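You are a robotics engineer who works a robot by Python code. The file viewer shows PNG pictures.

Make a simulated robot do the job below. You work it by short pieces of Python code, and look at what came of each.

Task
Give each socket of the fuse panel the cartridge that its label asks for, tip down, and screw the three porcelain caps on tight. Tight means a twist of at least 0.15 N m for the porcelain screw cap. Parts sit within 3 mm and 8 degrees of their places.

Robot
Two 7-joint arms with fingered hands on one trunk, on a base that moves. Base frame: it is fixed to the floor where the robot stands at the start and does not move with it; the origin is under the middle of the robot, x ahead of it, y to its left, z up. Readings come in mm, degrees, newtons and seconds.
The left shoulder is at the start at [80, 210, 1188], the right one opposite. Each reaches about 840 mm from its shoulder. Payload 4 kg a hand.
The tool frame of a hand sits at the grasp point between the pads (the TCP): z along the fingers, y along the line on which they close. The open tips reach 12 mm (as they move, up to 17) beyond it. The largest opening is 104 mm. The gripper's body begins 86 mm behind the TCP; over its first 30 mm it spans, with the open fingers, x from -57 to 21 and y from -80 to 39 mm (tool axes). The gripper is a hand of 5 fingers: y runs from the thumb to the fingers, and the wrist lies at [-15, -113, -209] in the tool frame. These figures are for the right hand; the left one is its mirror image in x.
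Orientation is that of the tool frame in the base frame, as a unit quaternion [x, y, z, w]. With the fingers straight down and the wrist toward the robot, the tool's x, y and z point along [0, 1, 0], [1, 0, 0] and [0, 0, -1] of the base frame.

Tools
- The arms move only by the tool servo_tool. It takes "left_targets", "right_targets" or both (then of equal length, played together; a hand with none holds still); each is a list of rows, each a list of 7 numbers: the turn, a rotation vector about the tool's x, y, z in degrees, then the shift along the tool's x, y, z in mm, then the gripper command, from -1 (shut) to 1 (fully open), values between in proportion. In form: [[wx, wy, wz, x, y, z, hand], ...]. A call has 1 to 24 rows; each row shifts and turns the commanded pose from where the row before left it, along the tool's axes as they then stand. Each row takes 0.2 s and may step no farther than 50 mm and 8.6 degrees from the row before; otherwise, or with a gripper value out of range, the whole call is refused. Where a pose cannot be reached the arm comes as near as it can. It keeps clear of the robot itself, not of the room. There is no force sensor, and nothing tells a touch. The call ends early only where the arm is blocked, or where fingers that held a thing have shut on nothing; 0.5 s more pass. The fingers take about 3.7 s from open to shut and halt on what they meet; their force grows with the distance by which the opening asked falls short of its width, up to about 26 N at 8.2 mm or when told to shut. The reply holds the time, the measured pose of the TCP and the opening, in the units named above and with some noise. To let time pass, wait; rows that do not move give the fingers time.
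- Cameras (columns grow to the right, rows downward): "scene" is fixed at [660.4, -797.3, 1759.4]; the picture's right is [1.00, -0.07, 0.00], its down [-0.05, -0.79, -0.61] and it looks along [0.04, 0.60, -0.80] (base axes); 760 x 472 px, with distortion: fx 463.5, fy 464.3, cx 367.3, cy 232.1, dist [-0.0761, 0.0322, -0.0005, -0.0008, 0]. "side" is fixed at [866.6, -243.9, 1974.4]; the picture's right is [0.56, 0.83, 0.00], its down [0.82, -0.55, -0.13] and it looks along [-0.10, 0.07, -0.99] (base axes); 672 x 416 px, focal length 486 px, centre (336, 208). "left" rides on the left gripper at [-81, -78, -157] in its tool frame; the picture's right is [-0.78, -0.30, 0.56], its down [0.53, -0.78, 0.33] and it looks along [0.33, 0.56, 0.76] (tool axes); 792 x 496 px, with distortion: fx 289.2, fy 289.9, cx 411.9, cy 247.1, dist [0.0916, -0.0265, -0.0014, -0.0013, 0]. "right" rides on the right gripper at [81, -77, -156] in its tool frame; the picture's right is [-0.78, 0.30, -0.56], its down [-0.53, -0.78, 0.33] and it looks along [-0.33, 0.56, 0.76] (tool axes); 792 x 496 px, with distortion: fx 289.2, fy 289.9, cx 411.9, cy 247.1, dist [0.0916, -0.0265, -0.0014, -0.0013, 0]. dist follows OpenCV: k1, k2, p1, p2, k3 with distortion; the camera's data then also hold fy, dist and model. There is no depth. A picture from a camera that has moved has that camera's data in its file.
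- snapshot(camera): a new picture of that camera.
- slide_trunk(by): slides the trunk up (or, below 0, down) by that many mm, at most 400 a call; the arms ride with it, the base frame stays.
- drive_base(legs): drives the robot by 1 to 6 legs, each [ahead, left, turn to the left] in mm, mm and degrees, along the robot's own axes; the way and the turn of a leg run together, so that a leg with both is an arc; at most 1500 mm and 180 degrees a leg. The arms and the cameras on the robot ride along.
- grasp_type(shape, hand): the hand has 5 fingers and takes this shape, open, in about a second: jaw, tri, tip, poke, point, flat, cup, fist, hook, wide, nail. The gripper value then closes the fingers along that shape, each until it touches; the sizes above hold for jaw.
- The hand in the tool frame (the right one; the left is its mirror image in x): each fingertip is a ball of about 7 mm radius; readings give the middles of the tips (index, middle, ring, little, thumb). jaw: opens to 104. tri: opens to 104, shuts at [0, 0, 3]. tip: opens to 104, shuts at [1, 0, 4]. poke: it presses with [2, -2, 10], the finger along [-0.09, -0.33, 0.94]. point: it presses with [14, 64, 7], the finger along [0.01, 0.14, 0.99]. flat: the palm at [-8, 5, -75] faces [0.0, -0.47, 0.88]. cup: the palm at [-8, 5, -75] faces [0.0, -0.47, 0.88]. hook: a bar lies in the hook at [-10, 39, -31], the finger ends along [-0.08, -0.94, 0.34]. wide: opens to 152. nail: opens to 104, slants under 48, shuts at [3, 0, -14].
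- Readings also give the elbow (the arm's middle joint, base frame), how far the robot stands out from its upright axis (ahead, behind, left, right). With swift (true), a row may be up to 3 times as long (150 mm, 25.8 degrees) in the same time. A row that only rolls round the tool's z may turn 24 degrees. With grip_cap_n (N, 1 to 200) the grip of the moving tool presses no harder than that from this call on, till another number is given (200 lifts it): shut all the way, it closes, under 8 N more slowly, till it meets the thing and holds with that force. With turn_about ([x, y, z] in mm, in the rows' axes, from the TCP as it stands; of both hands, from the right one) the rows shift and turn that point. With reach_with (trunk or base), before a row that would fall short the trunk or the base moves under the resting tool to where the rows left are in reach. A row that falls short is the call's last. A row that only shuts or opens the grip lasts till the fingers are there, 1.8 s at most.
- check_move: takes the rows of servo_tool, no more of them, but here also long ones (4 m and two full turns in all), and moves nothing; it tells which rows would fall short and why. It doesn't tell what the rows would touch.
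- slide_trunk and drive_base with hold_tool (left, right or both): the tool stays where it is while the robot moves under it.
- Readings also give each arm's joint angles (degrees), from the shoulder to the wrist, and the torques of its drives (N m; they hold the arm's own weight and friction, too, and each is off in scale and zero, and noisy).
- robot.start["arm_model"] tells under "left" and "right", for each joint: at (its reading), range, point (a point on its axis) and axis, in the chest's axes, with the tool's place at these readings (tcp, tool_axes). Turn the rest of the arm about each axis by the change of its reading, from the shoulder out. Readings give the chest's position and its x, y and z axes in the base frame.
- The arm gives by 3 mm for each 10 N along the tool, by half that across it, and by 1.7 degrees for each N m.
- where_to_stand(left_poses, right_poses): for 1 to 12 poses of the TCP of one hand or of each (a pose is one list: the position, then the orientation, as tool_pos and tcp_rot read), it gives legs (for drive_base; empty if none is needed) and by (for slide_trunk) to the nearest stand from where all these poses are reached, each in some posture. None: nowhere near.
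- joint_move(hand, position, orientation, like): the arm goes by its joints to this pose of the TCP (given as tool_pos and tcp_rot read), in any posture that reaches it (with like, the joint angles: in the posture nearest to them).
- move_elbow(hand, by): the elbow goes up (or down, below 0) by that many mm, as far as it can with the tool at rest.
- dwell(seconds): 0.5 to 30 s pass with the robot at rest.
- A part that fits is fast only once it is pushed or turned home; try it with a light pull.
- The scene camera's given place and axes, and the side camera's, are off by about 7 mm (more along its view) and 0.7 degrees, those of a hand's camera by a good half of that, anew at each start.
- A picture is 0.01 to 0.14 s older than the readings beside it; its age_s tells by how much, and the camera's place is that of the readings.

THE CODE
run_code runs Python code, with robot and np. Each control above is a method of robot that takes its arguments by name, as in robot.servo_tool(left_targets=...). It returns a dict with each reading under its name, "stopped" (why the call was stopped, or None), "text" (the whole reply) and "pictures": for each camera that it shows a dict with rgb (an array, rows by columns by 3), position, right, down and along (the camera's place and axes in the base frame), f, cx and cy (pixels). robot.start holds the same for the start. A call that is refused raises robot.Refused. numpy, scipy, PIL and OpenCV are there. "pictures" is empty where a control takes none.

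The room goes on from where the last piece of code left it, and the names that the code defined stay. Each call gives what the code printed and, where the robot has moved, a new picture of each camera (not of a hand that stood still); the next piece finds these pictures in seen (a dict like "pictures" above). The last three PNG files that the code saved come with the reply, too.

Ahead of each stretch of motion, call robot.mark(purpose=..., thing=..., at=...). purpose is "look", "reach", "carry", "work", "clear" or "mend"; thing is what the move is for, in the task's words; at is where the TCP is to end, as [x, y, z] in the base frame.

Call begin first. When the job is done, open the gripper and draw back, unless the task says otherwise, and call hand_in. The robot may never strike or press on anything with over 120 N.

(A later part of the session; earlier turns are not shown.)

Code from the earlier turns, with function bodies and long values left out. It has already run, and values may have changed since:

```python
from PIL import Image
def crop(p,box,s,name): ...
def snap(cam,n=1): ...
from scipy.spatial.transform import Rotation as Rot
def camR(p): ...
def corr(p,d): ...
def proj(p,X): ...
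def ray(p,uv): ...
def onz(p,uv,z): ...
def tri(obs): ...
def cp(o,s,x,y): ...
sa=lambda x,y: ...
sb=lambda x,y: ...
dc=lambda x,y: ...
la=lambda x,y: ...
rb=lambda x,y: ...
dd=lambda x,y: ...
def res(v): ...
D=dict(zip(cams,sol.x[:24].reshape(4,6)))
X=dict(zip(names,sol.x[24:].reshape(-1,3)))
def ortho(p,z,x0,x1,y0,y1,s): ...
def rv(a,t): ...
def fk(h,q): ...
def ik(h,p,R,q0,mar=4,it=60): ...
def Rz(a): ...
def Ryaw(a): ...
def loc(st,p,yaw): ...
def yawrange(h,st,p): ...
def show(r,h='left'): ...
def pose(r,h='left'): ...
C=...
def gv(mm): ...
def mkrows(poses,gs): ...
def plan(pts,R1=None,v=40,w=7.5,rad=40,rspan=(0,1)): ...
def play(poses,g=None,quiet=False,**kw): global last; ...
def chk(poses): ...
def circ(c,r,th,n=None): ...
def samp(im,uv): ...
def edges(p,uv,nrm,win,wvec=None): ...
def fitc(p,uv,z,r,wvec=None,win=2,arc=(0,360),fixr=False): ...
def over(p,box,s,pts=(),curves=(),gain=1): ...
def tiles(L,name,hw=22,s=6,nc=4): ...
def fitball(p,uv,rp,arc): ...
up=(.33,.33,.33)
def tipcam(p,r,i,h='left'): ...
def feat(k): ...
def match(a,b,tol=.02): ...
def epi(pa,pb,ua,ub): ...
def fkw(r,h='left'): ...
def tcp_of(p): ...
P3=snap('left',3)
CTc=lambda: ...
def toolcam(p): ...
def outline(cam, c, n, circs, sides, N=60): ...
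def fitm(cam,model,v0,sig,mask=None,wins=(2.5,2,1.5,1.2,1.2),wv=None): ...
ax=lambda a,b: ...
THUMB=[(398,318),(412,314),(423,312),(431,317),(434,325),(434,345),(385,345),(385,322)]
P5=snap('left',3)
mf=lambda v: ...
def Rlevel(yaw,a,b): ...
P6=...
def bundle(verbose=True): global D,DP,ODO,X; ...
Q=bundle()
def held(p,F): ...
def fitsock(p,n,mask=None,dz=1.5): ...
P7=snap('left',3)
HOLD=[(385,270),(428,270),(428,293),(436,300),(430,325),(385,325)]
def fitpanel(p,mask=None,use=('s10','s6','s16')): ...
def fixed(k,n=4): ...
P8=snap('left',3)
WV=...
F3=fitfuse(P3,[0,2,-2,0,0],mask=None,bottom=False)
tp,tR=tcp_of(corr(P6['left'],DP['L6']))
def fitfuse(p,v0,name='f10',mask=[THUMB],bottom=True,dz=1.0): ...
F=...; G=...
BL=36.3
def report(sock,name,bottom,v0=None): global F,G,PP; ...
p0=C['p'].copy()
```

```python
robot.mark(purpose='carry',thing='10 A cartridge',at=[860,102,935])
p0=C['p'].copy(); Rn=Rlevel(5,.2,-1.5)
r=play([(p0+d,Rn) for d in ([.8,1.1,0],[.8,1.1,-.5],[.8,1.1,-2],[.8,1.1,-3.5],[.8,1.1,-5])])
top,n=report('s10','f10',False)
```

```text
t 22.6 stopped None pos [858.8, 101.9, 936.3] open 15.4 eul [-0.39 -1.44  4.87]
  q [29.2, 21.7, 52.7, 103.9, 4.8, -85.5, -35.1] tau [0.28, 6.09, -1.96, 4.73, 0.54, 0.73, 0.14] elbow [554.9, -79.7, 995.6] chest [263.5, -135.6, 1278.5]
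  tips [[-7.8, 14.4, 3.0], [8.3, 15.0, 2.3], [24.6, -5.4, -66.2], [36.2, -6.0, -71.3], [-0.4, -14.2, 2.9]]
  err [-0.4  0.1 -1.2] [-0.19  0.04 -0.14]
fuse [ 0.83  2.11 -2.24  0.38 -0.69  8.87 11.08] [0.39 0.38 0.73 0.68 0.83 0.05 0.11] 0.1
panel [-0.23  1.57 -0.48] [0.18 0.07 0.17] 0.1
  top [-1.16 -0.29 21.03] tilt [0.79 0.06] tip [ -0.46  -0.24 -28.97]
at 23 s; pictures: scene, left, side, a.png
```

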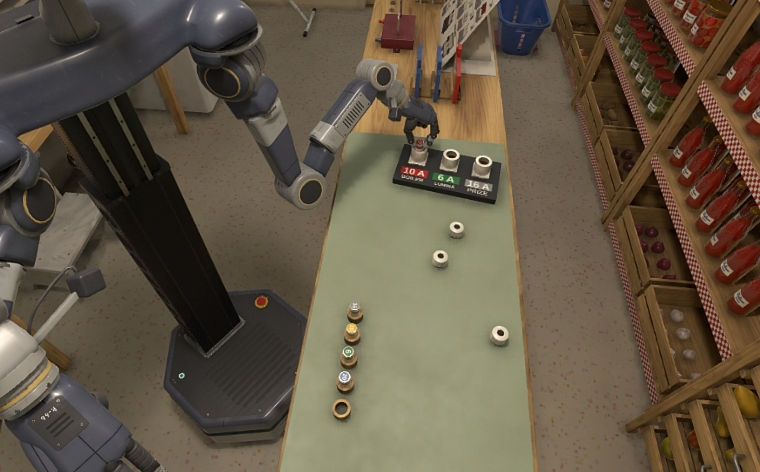

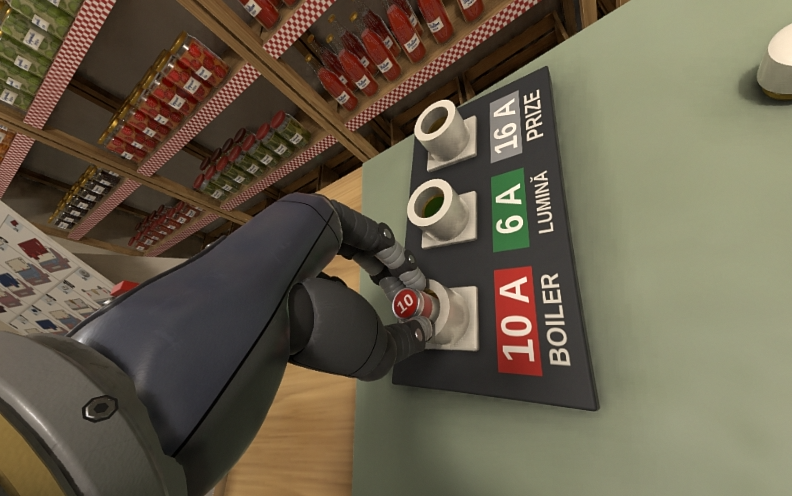

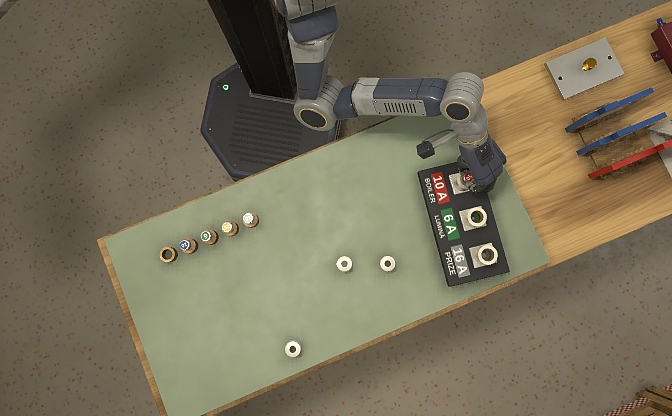

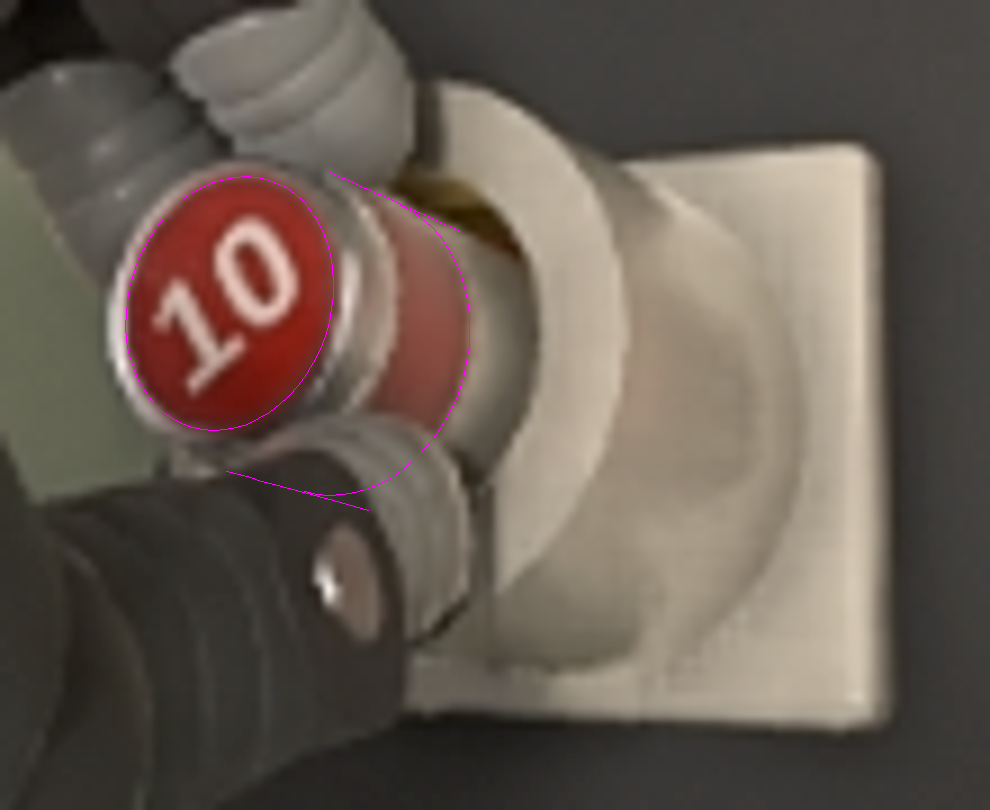

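```python
p0=C['p'].copy()
r=play([(p0+d,C['R']) for d in ([.6,.1,-1.5],[.8,.2,-3.3],[.8,.2,-4.8])])
top,n=report('s10','f10',False)
```

```text
t 23.5 stopped None pos [859.3, 103.5, 934.2] open 15.4 eul [-0.47 -1.52  4.79]
  q [29.3, 21.6, 52.7, 103.1, 5.0, -84.5, -35.2] tau [0.45, 4.79, -2.05, 3.39, 0.21, 0.22, 0.02] elbow [555.9, -78.0, 995.8] chest [263.2, -135.8, 1278.5]
  tips [[-7.8, 14.4, 3.0], [8.3, 15.0, 2.3], [24.6, -5.4, -66.2], [36.2, -6.0, -71.3], [-0.4, -14.2, 2.9]]
  err [-0.7  1.5  1.5] [-0.27 -0.04 -0.22]
fuse [ 1.13  2.49 -2.2   0.09 -1.58  8.87 11.07] [0.39 0.38 0.73 0.68 0.84 0.05 0.11] 0.1
panel [-0.99  0.3  -0.9 ] [0.18 0.07 0.17] 0.1
  top [ 0.59  0.31 18.05] tilt [-0.04 -0.31] tip [  0.56   0.04 -31.95]
at 23 s; pictures: scene, left, side, a.png
```

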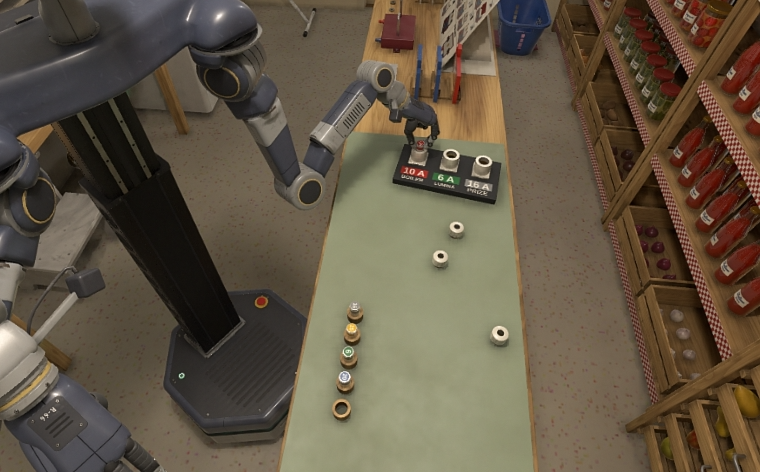

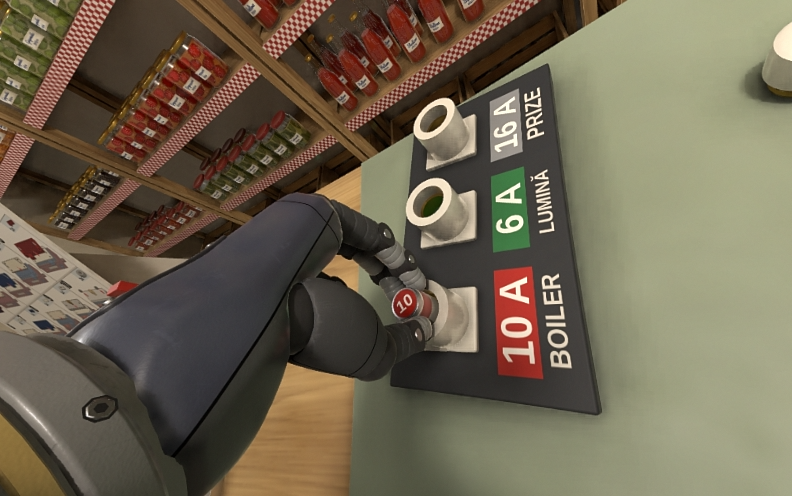

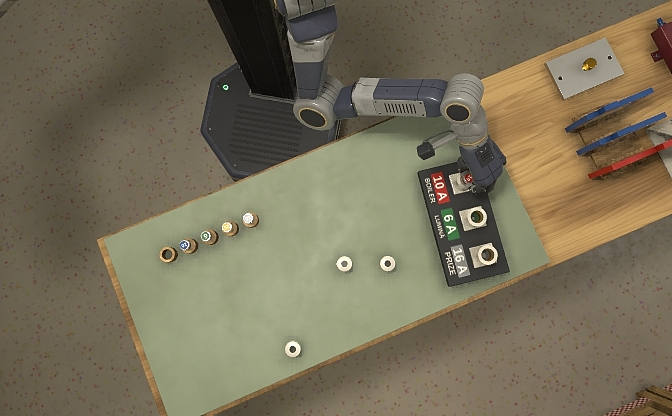

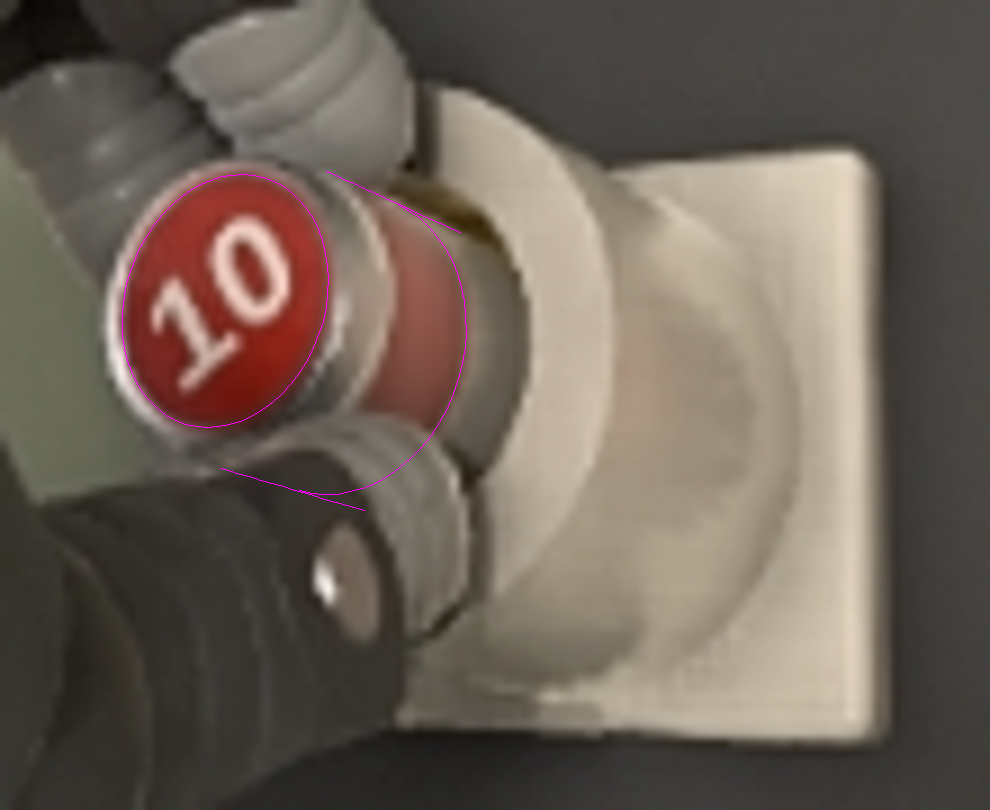

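```python
def release(thing,w=44):
    robot.mark(purpose='clear',thing=thing,at=C['p'].tolist())
    return play([(C['p'],C['R'])],gv(w))
AIM=np.array([1.0,2.4,-3.3])
def reach_fuse(n,thing,yaw=-25):
    R=Ryaw(yaw); tgt=X[n]-R@AIM+[.8,-1.2,0]
    ps=plan([C['p']+[0,0,60],tgt+[0,0,65],tgt+[0,0,8]],R,v=48,rad=32,rspan=(.05,.9))+[(tgt+[0,0,2],R)]
    assert chk(ps).startswith('every row')
    robot.mark(purpose='reach',thing=thing,at=tgt.tolist()); return play(ps)
r=release('10 A cartridge'); assert r['left_opening']>38
r=reach_fuse('f6','6 A cartridge')
PA=snap('left',3); F=fitfuse(PA,[1,2.4,0,0,0],'f6',mask=None,bottom=False,dz=2); print(held(PA,F),X['f6'])
Image.fromarray(over(PA,(380,270,490,360),9,[],F['cv'],1.2)).save('a.png')
```

```text
t 25.2 stopped None pos [859.2, 102.0, 930.7] open 43.3 eul [-0.39 -1.44  4.95]
  q [29.2, 21.4, 52.8, 103.0, 5.1, -84.3, -35.2] tau [0.48, 6.14, -2.08, 4.31, 0.49, 0.7, 0.05] elbow [557.7, -78.3, 995.6] chest [262.2, -136.5, 1278.3]
  tips [[-9.3, 29.2, 3.2], [7.8, 28.7, 4.3], [24.9, -6.0, -56.5], [38.0, -8.5, -62.9], [0.0, -29.4, 3.2]]
  err [-0.8  0.  -2. ] [-0.19  0.04 -0.06]
every row is in reach
left fingertips at the last pose, as now bent (base frame): [[668.0, -463.0, 907.0], [675.0, -447.0, 907.0], [650.0, -417.0, 967.0], [654.0, -405.0, 973.0], [618.0, -430.0, 908.0]]
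t 29.6 stopped None pos [644.7, -443.0, 911.4] open 43.3 eul [ -0.03  -0.25 -25.07]
  q [-39.5, 19.3, 8.4, 93.1, -30.2, -86.1, 44.6] tau [1.11, 6.61, -0.96, 5.26, -0.4, 0.62, 0.07] elbow [472.8, -116.6, 988.6] chest [262.1, -138.3, 1277.9]
  tips [[-9.3, 29.2, 3.2], [7.8, 28.7, 4.3], [24.9, -6.9, -54.8], [36.2, -8.4, -61.5], [0.0, -29.4, 3.2]]
  err [0.13 0.82 1.01] [-0.13 -0.22 -0.07]
fuse [ 0.08  0.4  -2.98  2.26  2.79  8.91 11.1 ] [0.48 0.44 0.89 0.78 0.75 0.06 0.08] 0.19
(array([ 644.81, -443.5 ,  914.57]), array([ 0.06,  0.01, -1.  ])) [ 646.37 -442.73  911.69]
at 30 s; pictures: scene, left, side, a.png
```

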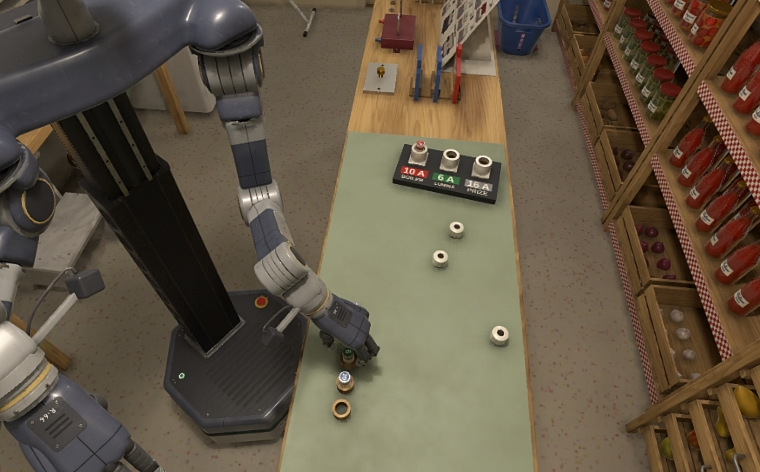

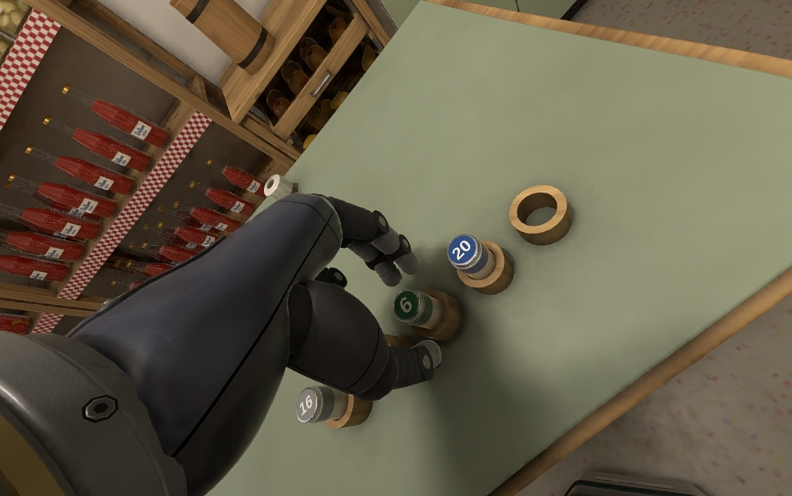

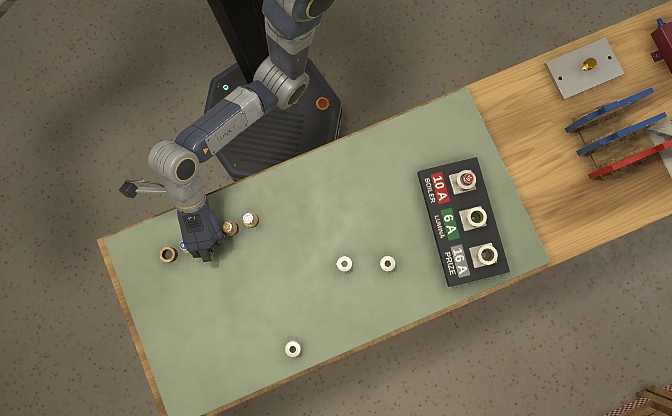

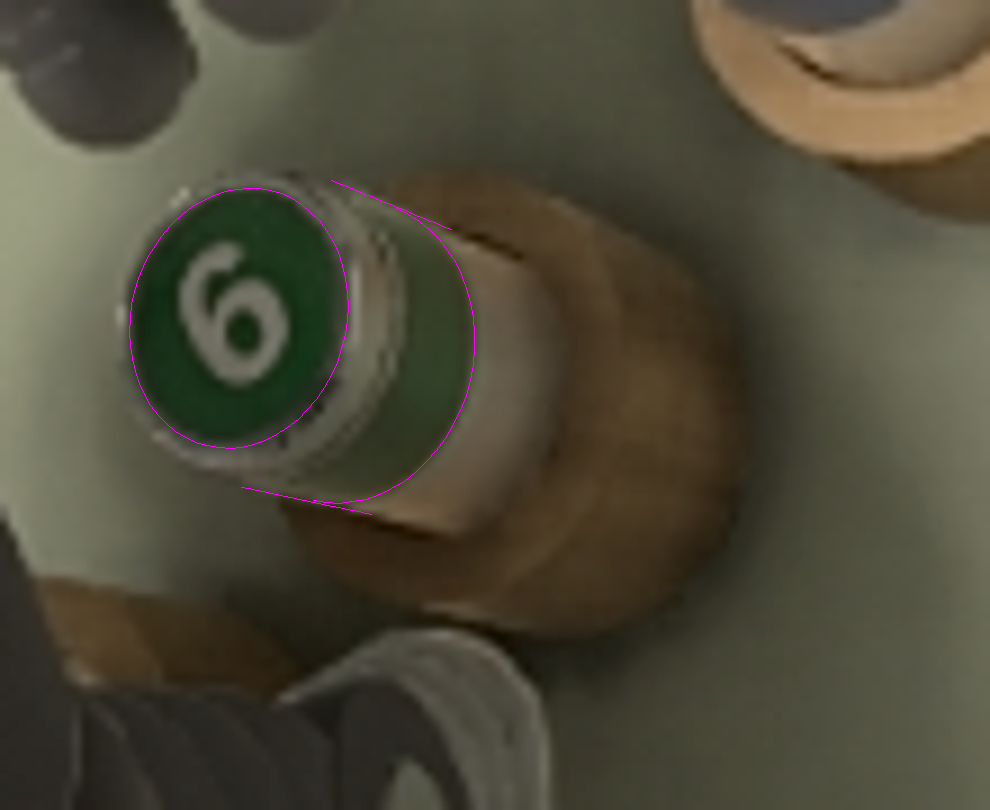

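```python
def fitrow(p,use,n):
    q=corr(p,D['left']); th=np.linspace(0,2*np.pi,60)
    g=fitm(q,lambda v:[proj(q,circ(X[k]+v[:3],v[3+i],th)) for i,k in enumerate(use)],[0,0,0]+[8.85]*len(use),[3,3,2]+[.5]*len(use),wins=(2,1.5,1.2,1.2),wv={i:WV[k][0] for i,k in enumerate(use)})
    tp,tR=tcp_of(p); t=tR.T@(X[n]+g['v'][:3]-tp); print('row',g['v'],g['sd'],g['mad'],'in tool',t); return t
t=fitrow(PA,['f20','f6','f16'],'f6')
for w in [(1,-1,0),(1,-.7,0),(1,0,0)]:
    WV['f6']=(w,w); F=fitfuse(PA,[*t,0,0],'f6',mask=None,bottom=False,dz=.5); print(np.degrees(held(PA,F)[1][:2]))
```

```text
row [0.71 0.14 0.18 8.91 9.05 8.4 ] [0.18 0.07 0.24 0.06 0.08 0.17] 0.16749380932360092 in tool [ 1.87  2.06 -0.28]
fuse [ 1.73  2.05 -0.11 -0.69 -0.56  8.86 11.15] [0.25 0.22 0.44 0.65 0.62 0.05 0.07] 0.19
[-0.66 -0.5 ]
fuse [ 1.59  1.86 -0.59 -0.37 -0.01  8.92 11.14] [0.26 0.23 0.45 0.76 0.65 0.05 0.07] 0.19
[-0.02 -0.44]
fuse [ 1.27  1.47 -0.75  1.3   1.89  8.94 11.17] [0.27 0.25 0.46 0.82 0.78 0.05 0.07] 0.2
[2.41 0.27]
at 30 s; pictures: none, as the robot has not moved
```

```python
WV['f6']=((1,-.8,0),(1,-.8,0))
tgt=C['p']+C['R']@(np.array([1.7,2.0,-.3])-AIM)
robot.mark(purpose='reach',thing='6 A cartridge',at=tgt.tolist())
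r=play([(tgt,C['R'])]*2,[gv(34),-1],grip_cap_n=12)
PB=snap('left',3); F=fitfuse(PB,[*AIM,0,-1],'f6',bottom=False,dz=.7); print(np.degrees(held(PB,F)[1][:2])); t=fitrow(PB,['f20','f16'],'f6')
Image.fromarray(over(PB,(380,270,490,360),9,[],F['cv'],1.3)).save('a.png')
```

```text
t 31.9 stopped None pos [644.4, -442.8, 907.7] open 16.1 eul [ -0.03  -0.25 -25.07]
  q [-39.4, 18.9, 8.4, 93.0, -30.2, -85.7, 44.8] tau [0.49, 7.32, -1.34, 4.99, -0.49, 0.65, 0.06] elbow [470.1, -116.1, 986.9] chest [262.1, -138.2, 1277.9]
  tips [[-9.3, 13.6, 4.1], [9.2, 14.1, 3.9], [25.5, -7.3, -60.1], [36.4, -7.7, -65.6], [0.4, -14.6, 2.4]]
  err [-0.1   0.22  0.31] [-0.13 -0.22 -0.07]
fuse [ 0.64  1.02 -3.26  0.28  0.47  8.9  11.06] [0.32 0.32 0.59 0.73 0.91 0.05 0.11] 0.1
[ 0.77 -0.02]
row [-1.13 -0.01 -0.5   8.94  8.71] [0.15 0.08 0.18 0.06 0.13] 0.10371540104532026 in tool [ 1.03  2.34 -2.82]
at 32 s; pictures: scene, left, side, a.png
```

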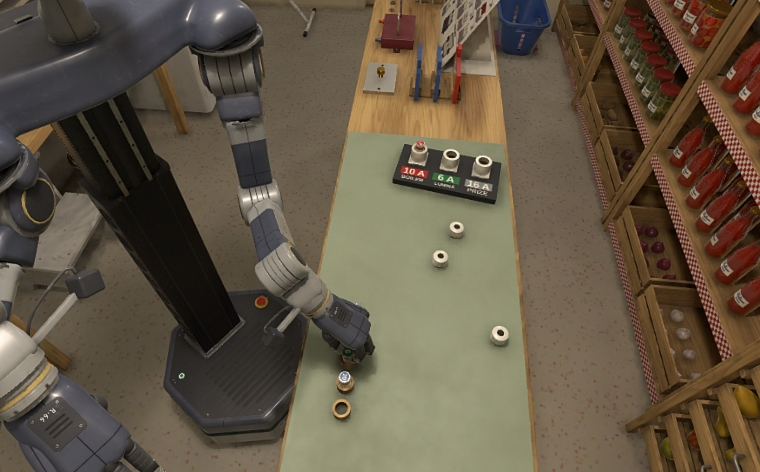

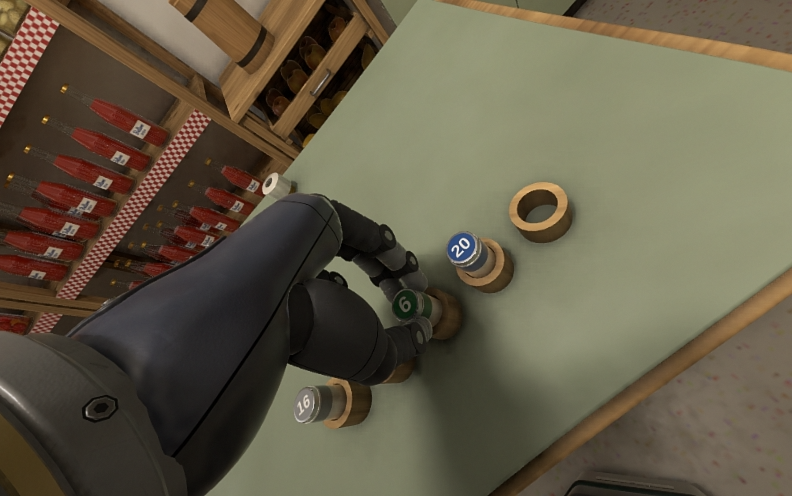

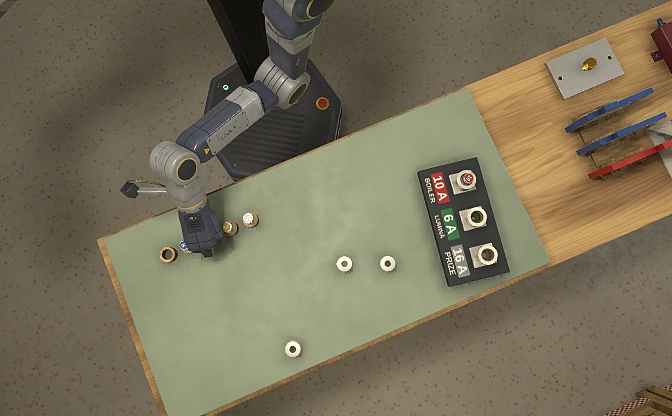

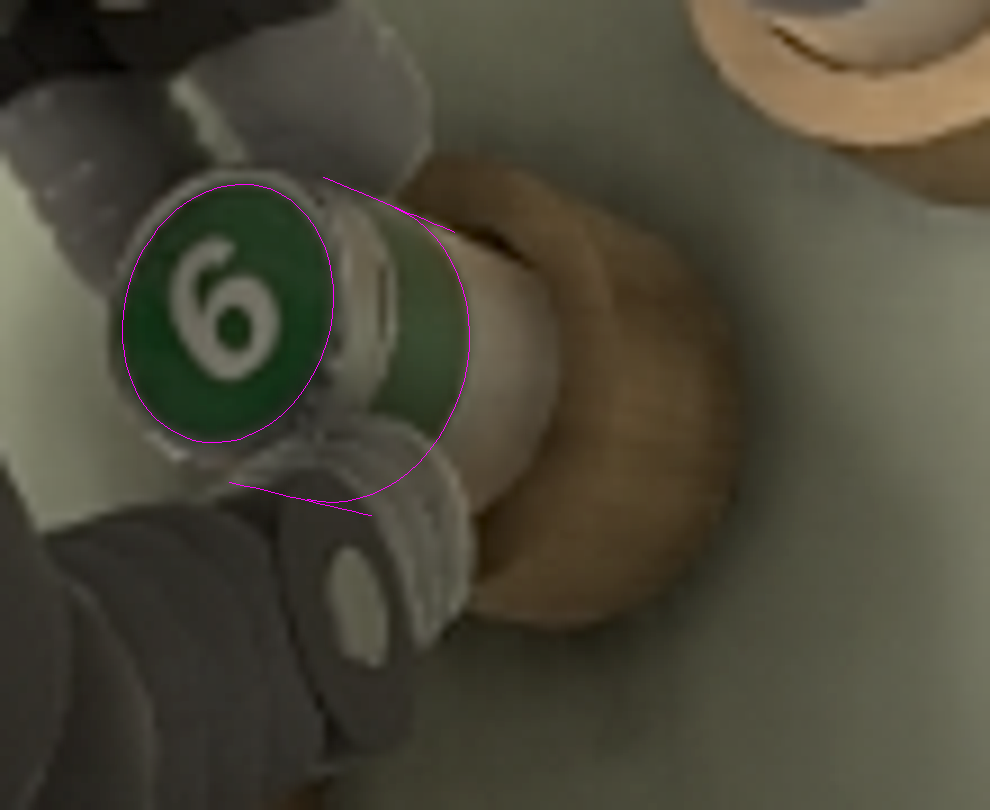

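```python
def carry_fuse(sock,thing,yaw,a=0,b=0):
    R=Rlevel(yaw,a,b); tgt=X[sock]+[0,0,42]-R@F['v'][:3]+[0,0,-1]; p0=C['p'].copy(); R0=C['R'].copy()
    up_=[(p0+[0,0,z],R0) for z in (4,14,30)]
    C['p']=up_[-1][0]; mid=plan([p0+[0,0,95],tgt+[0,0,55],tgt+[0,0,10]],R,v=48,rad=28,rspan=(.04,.9)); C['p']=p0
    ps=up_+mid+[(tgt+[0,0,3],R),(tgt,R)]
    assert chk(ps).startswith('every row')
    robot.mark(purpose='carry',thing=thing,at=(tgt-[0,0,24]).tolist()); return play(ps)
r=carry_fuse('s6','6 A cartridge',5)
HOLD=[(385,270),(428,270),(428,293),(448,305),(448,325),(430,332),(385,325)]
top,n=report('s6','f6',True)
```

```text
every row is in reach
left fingertips at the last pose, as now bent (base frame): [[956.0, 67.0, 952.0], [954.0, 85.0, 952.0], [932.0, 99.0, 1016.0], [931.0, 110.0, 1022.0], [926.0, 73.0, 954.0]]
t 37.2 stopped None pos [941.4, 72.8, 954.2] open 15.2 eul [-0.24  0.09  5.27]
  q [31.6, 34.7, 43.0, 90.1, -6.7, -82.4, -28.3] tau [0.54, 8.21, -2.22, 4.81, 0.23, 0.77, 0.04] elbow [616.3, -84.2, 1022.1] chest [262.9, -137.0, 1276.5]
  tips [[-8.4, 12.9, 2.9], [7.8, 13.8, 3.2], [25.3, -4.3, -65.6], [37.0, -6.3, -70.5], [0.7, -16.0, 2.7]]
  err [ 0.22  0.19 -3.5 ] [-0.25  0.07  0.27]
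fuse [ 0.6  -0.13 -3.26 -0.39  1.9   8.93 11.03] [0.41 0.42 0.74 0.38 0.41 0.05 0.1 ] 0.11
panel [-1.45  0.2  -0.96] [0.05 0.07 0.12] 0.1
  top [-0.77 -1.01 39.57] tilt [ 1.84 -0.39] tip [  0.83  -1.35 -10.4 ]
at 37 s; pictures: scene, left, side, a.png
```

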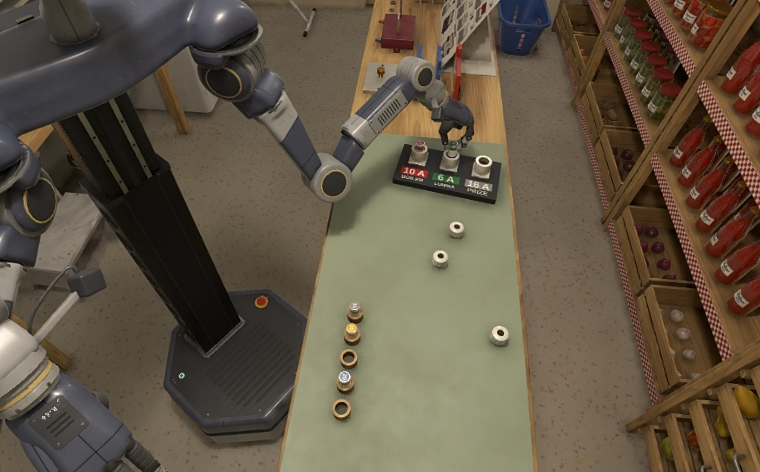

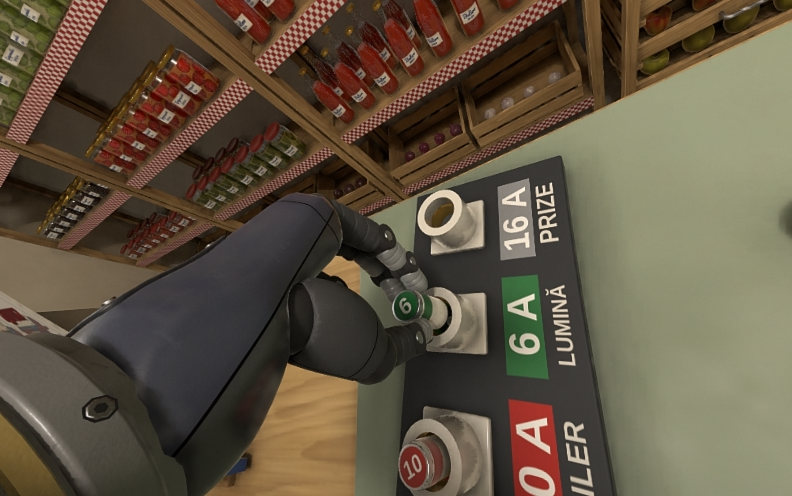

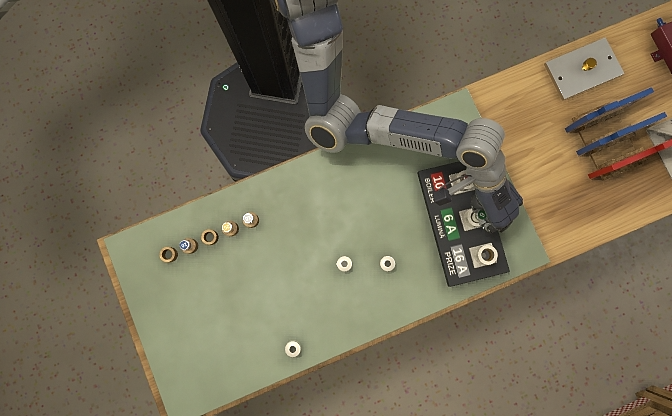

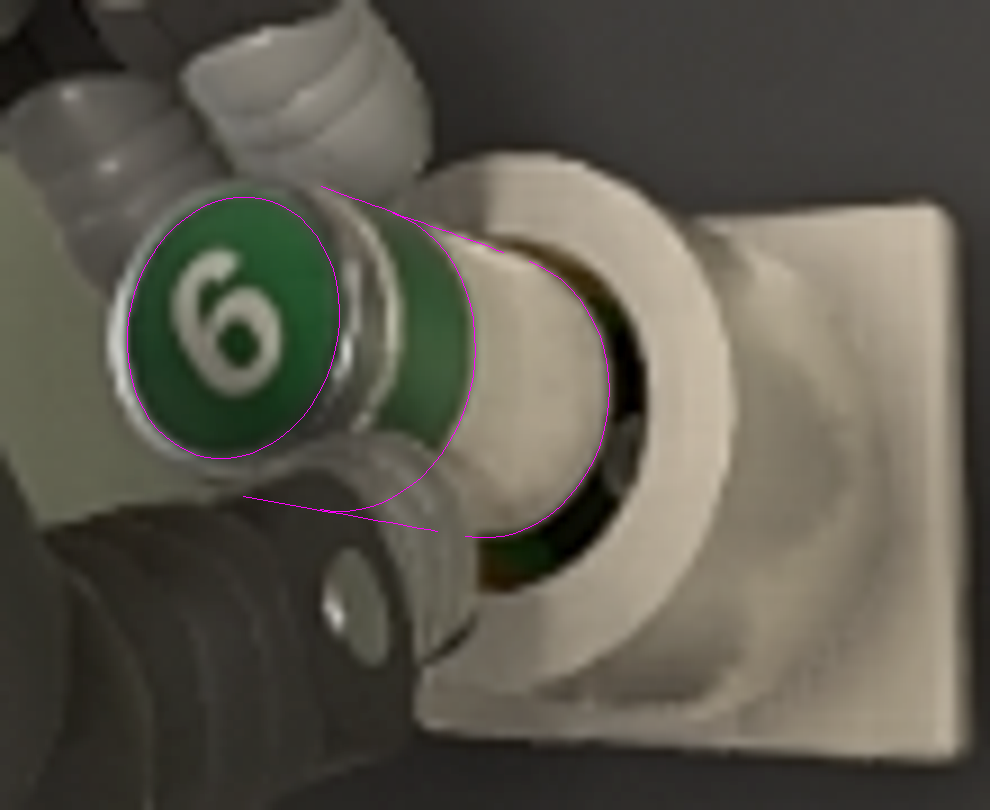

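```python
def aligned(top,n,tloc,h,gain=1.0):
    k=np.cross(n,[0,0,-1.]); s=np.linalg.norm(k); dR=Rot.from_rotvec(k/(s+1e-12)*np.arcsin(s)*gain).as_matrix()
    R=dR@C['R']; p=C['p']+C['R']@tloc-R@tloc+[-top[0],-top[1],h-top[2]]
    return p,R
def descend(p,R,step=4.,first=1.0):
    dz=C['p'][2]-p[2]; k=max(1,int(np.ceil((dz-first)/step)))
    return [(np.r_[p[:2],z],R) for z in np.linspace(C['p'][2]-min(first,dz),p[2],k+1)]
F_b=F['v'].copy()
p,R=aligned(top+[.1,.1,0],n,F['v'][:3],27)
r=play(descend(p,R,first=2))
top,n=report('s6','f6',False)
tp,tR=tcp_of(PP); n2=tR@ax(*F_b[3:5]); t2=tp+tR@F_b[:3]-X['s6']-G['v']; print(t2,np.degrees(n2[:2]),t2+50*n2)
```

```text
t 38.3 stopped None pos [940.7, 74.2, 942.4] open 15.2 eul [0.57 1.92 5.2 ]
  q [32.2, 35.0, 42.5, 87.7, -8.0, -81.8, -28.3] tau [0.48, 8.61, -2.72, 5.02, 0.28, 0.84, 0.12] elbow [619.0, -86.5, 1023.3] chest [263.0, -137.0, 1276.5]
  tips [[-8.4, 12.9, 2.9], [7.8, 13.8, 3.2], [25.3, -4.3, -65.6], [37.0, -6.3, -70.5], [0.7, -16.0, 2.7]]
  err [-1.05  0.65 -2.72] [0.01 0.12 0.19]
fuse [ 0.46 -0.22 -3.27  0.92  3.95  8.9  11.04] [0.4  0.4  0.74 0.75 0.9  0.06 0.11] 0.1
panel [-0.47 -0.16 -1.09] [0.06 0.07 0.12] 0.1
  top [-0.12  0.93 28.14] tilt [2.   1.66] tip [  1.62   2.38 -21.81]
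[-0.04  1.08 28.12] [0.08 0.17] [  0.03   1.23 -21.91]
at 38 s; pictures: scene, left, side, a.png
```

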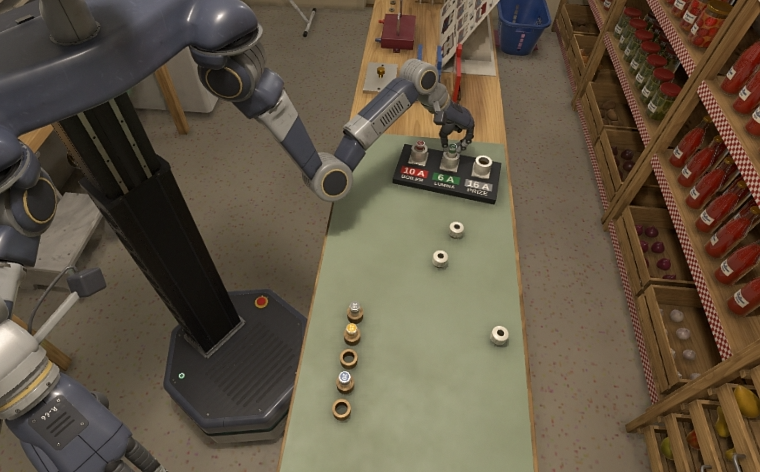

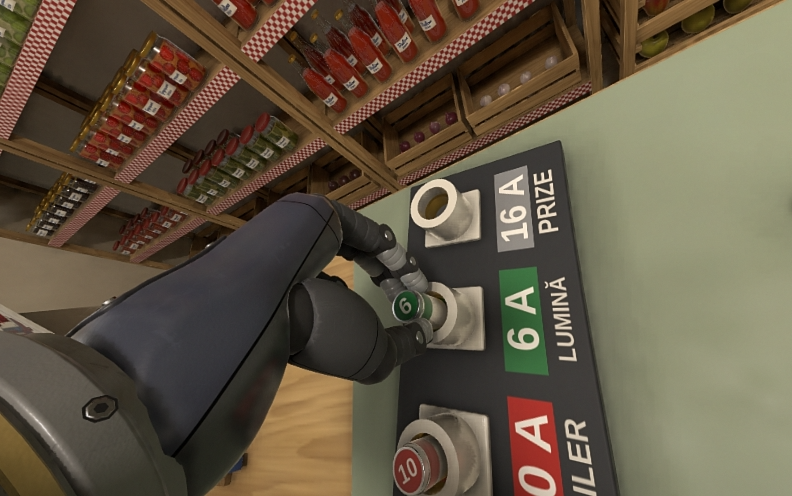

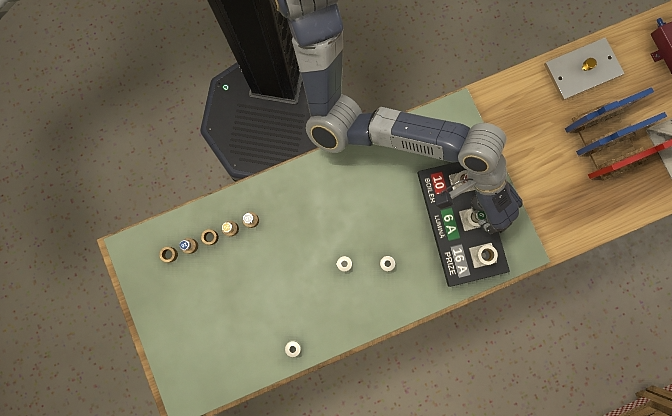

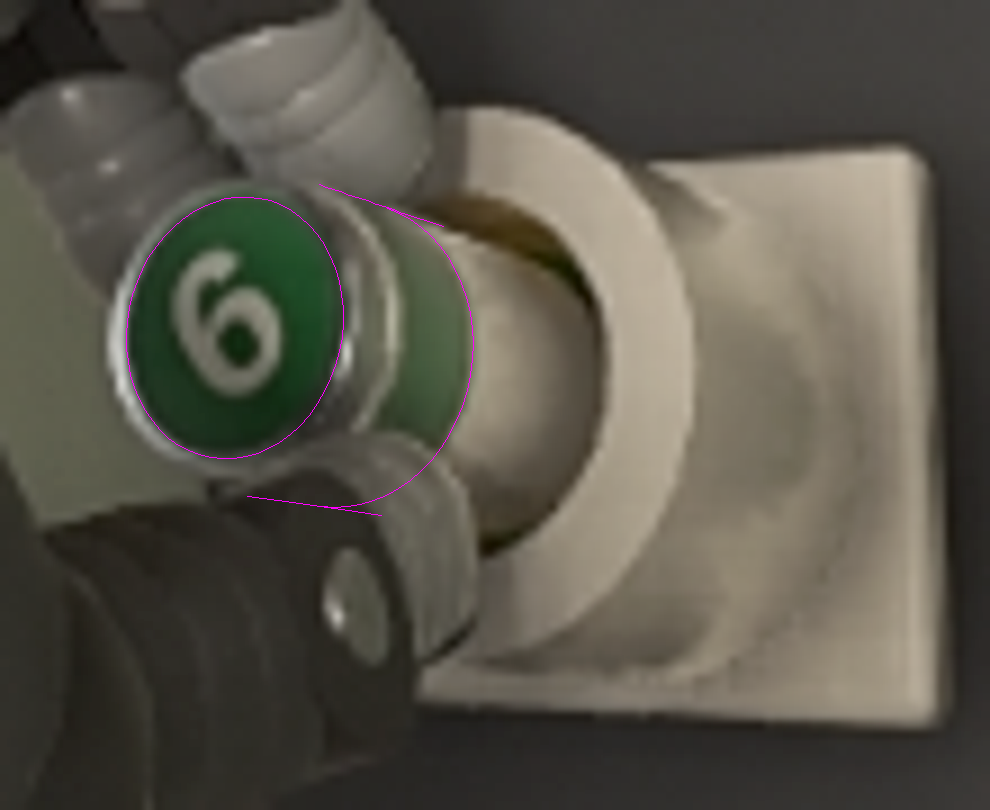

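```python
def rel(sock,Fv):
    tp,tR=tcp_of(PP); n2=tR@ax(*Fv[3:5]); t2=tp+tR@Fv[:3]-X[sock]-G['v']; print('  by the first fit: top',t2,'tilt',np.degrees(n2[:2]),'tip',t2+50*n2); return t2,n2/np.linalg.norm(n2)
r=play(descend(C['p']+[-.3,-1.3,-6.3],C['R'],step=1.6,first=.4))
top,n=report('s6','f6',False); rel('s6',F_b)
```

```text
t 39.7 stopped None pos [940.1, 74.2, 937.0] open 15.3 eul [0.57 1.92 5.2 ]
  q [31.9, 34.2, 42.7, 87.4, -7.7, -80.9, -28.0] tau [1.05, 8.85, -2.77, 5.27, 0.37, 0.84, 0.11] elbow [615.0, -83.0, 1022.5] chest [262.9, -137.0, 1276.5]
  tips [[-8.4, 12.9, 2.9], [7.8, 13.8, 3.2], [25.3, -4.3, -65.6], [37.0, -6.3, -70.5], [-1.4, -16.0, 3.0]]
  err [-1.35  1.95 -1.82] [0.01 0.12 0.19]
fuse [ 0.26 -0.29 -3.28  1.68  4.46  8.9  11.04] [0.4  0.4  0.74 0.79 0.93 0.06 0.11] 0.1
panel [-0.47  1.67 -0.8 ] [0.06 0.07 0.12] 0.1
  top [-0.6  -0.53 22.1 ] tilt [2.31 2.38] tip [  1.42   1.55 -27.82]
  by the first fit: top [-0.46 -0.18 22.07] tilt [-0.04  0.09] tip [ -0.5   -0.1  -27.96]
at 40 s; pictures: scene, left, side, a.png
```

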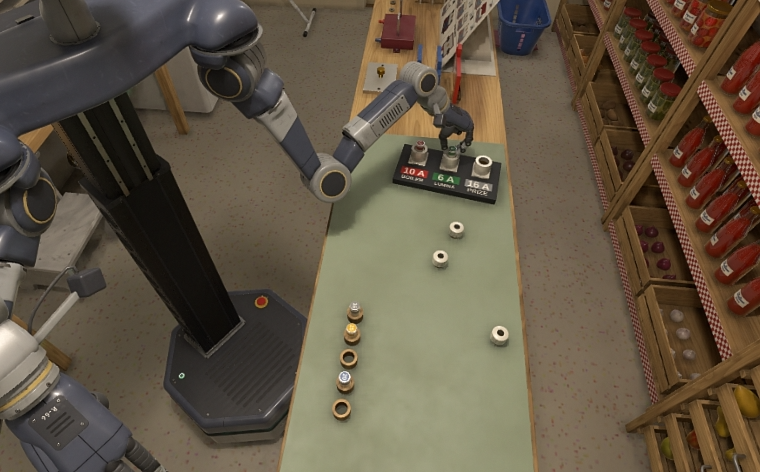

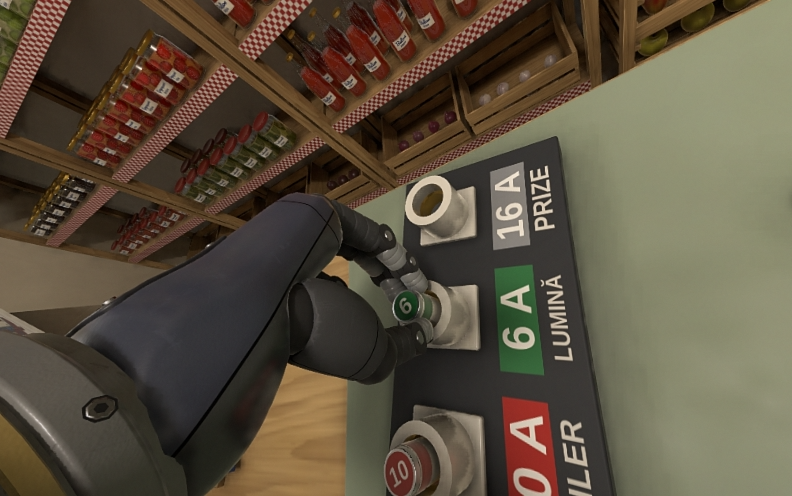

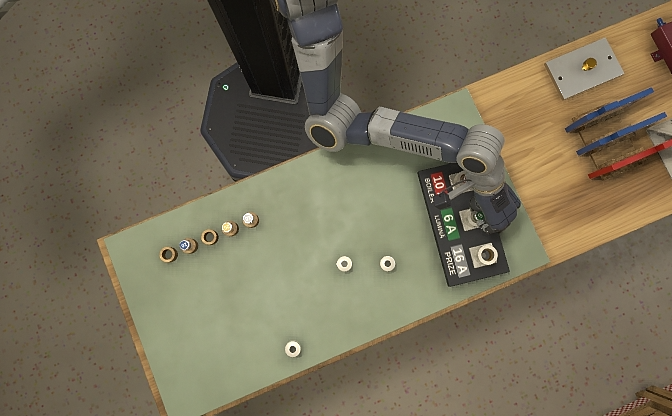

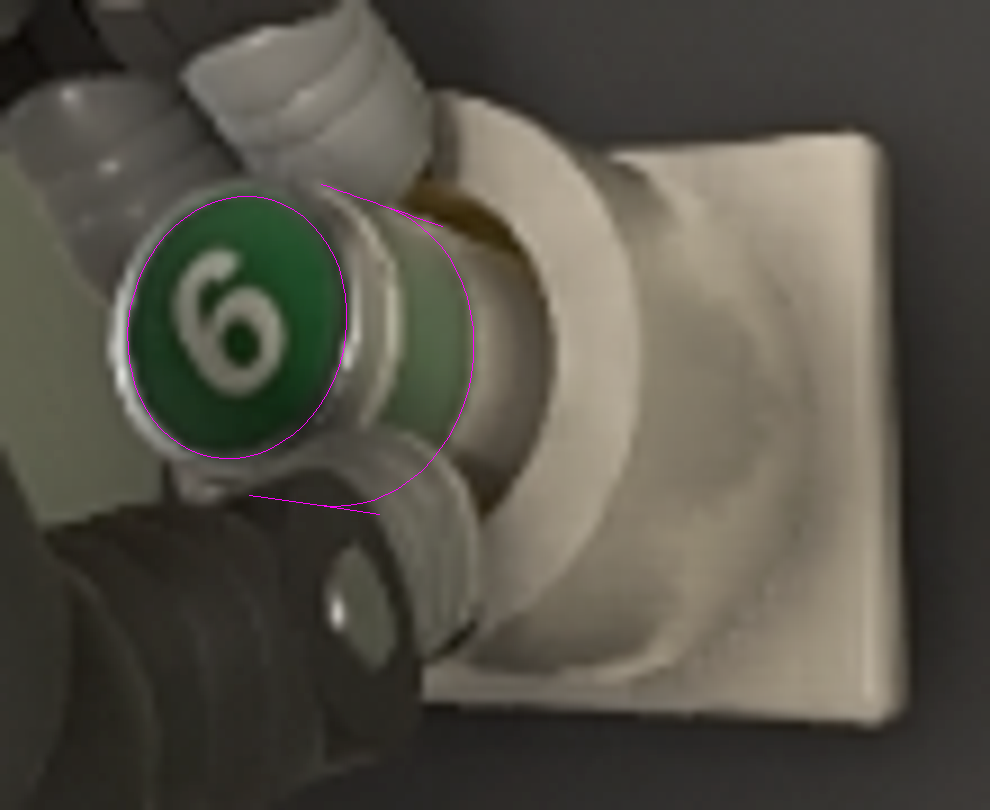

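```python
r=play(descend(C['p']+[.3,.1,-4.7],C['R'],step=1.7,first=1.5))
top,n=report('s6','f6',False); rel('s6',F_b); Pg=PP
if top[2]<19:
    r=release('6 A cartridge'); assert r['left_opening']>38
    AIM=np.array([.8,1.7,-3.3])
    r=reach_fuse('f16','16 A cartridge')
    PA=snap('left',3); t=fitrow(PA,['f20','f25'],'f16')
    F=fitfuse(PA,[*t,0,0],'f16',mask=None,bottom=False,dz=.5); print(np.degrees(held(PA,F)[1][:2]))
    Image.fromarray(over(PA,(380,270,490,360),9,[F['e']],[],1.4)).save('b.png')
```

```text
t 40.5 stopped None pos [941.3, 73.5, 932.6] open 15.3 eul [0.57 1.92 5.2 ]
  q [31.9, 34.0, 42.8, 86.9, -7.5, -80.2, -28.1] tau [0.75, 8.37, -2.73, 4.43, 0.21, 0.99, 0.06] elbow [612.5, -82.7, 1020.0] chest [262.8, -137.1, 1276.6]
  tips [[-8.1, 13.5, 3.7], [7.8, 13.8, 3.2], [25.3, -4.3, -65.6], [37.0, -6.3, -70.5], [-1.4, -16.0, 3.0]]
  err [-0.45  1.15 -1.52] [0.01 0.12 0.19]
fuse [ 0.4  -0.27 -3.27  0.23  3.83  8.9  11.04] [0.4  0.4  0.74 0.76 0.9  0.06 0.11] 0.1
panel [-1.04  0.29 -1.55] [0.06 0.07 0.12] 0.1
  top [ 0.14  0.24 18.81] tilt [1.9  0.87] tip [  1.8    1.01 -31.15]
  by the first fit: top [ 0.26  0.45 18.8 ] tilt [0.04 0.08] tip [  0.3    0.52 -31.23]
t 42.2 stopped None pos [941.2, 73.6, 932.2] open 43.9 eul [0.57 1.92 5.2 ]
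  q [31.9, 34.0, 42.8, 86.9, -7.5, -80.2, -28.1] tau [0.8, 8.46, -2.14, 4.53, 0.24, 0.65, 0.04] elbow [612.5, -82.7, 1020.0] chest [262.9, -137.0, 1276.5]
  tips [[-8.3, 27.7, 3.6], [8.6, 28.5, 3.5], [25.3, -6.8, -55.7], [36.9, -7.6, -61.8], [0.4, -30.5, 2.6]]
  err [-0.55  1.25 -1.92] [0.01 0.12 0.19]
every row is in reach
left fingertips at the last pose, as now bent (base frame): [[685.0, -364.0, 906.0], [694.0, -348.0, 906.0], [668.0, -319.0, 966.0], [672.0, -307.0, 972.0], [636.0, -331.0, 907.0]]
t 46.4 stopped None pos [665.4, -343.9, 911.7] open 44.1 eul [ -0.16  -0.03 -24.5 ]
  q [-31.1, 3.6, 8.3, 111.1, -24.1, -85.5, 37.4] tau [0.94, 5.09, 0.08, 5.02, -0.42, 0.65, -0.03] elbow [462.0, -40.4, 976.8] chest [262.3, -138.6, 1277.1]
  tips [[-9.3, 29.4, 3.7], [8.6, 28.5, 3.5], [25.0, -7.0, -54.8], [35.9, -7.3, -62.1], [0.4, -30.5, 2.6]]
  err [2.07 1.8  1.43] [-0.16  0.04  0.5 ]
row [1.24 0.29 0.7  8.97 8.77] [0.1  0.09 0.17 0.05 0.06] 0.10676839429078924 in tool [-0.18 -0.77  1.21]
fuse [-0.91 -1.51  0.99  4.39  4.08  8.74 11.23] [0.26 0.24 0.49 0.74 0.65 0.06 0.07] 0.19
[5.5  2.02]
at 46 s; pictures: scene, left, side, a.png, b.png
```

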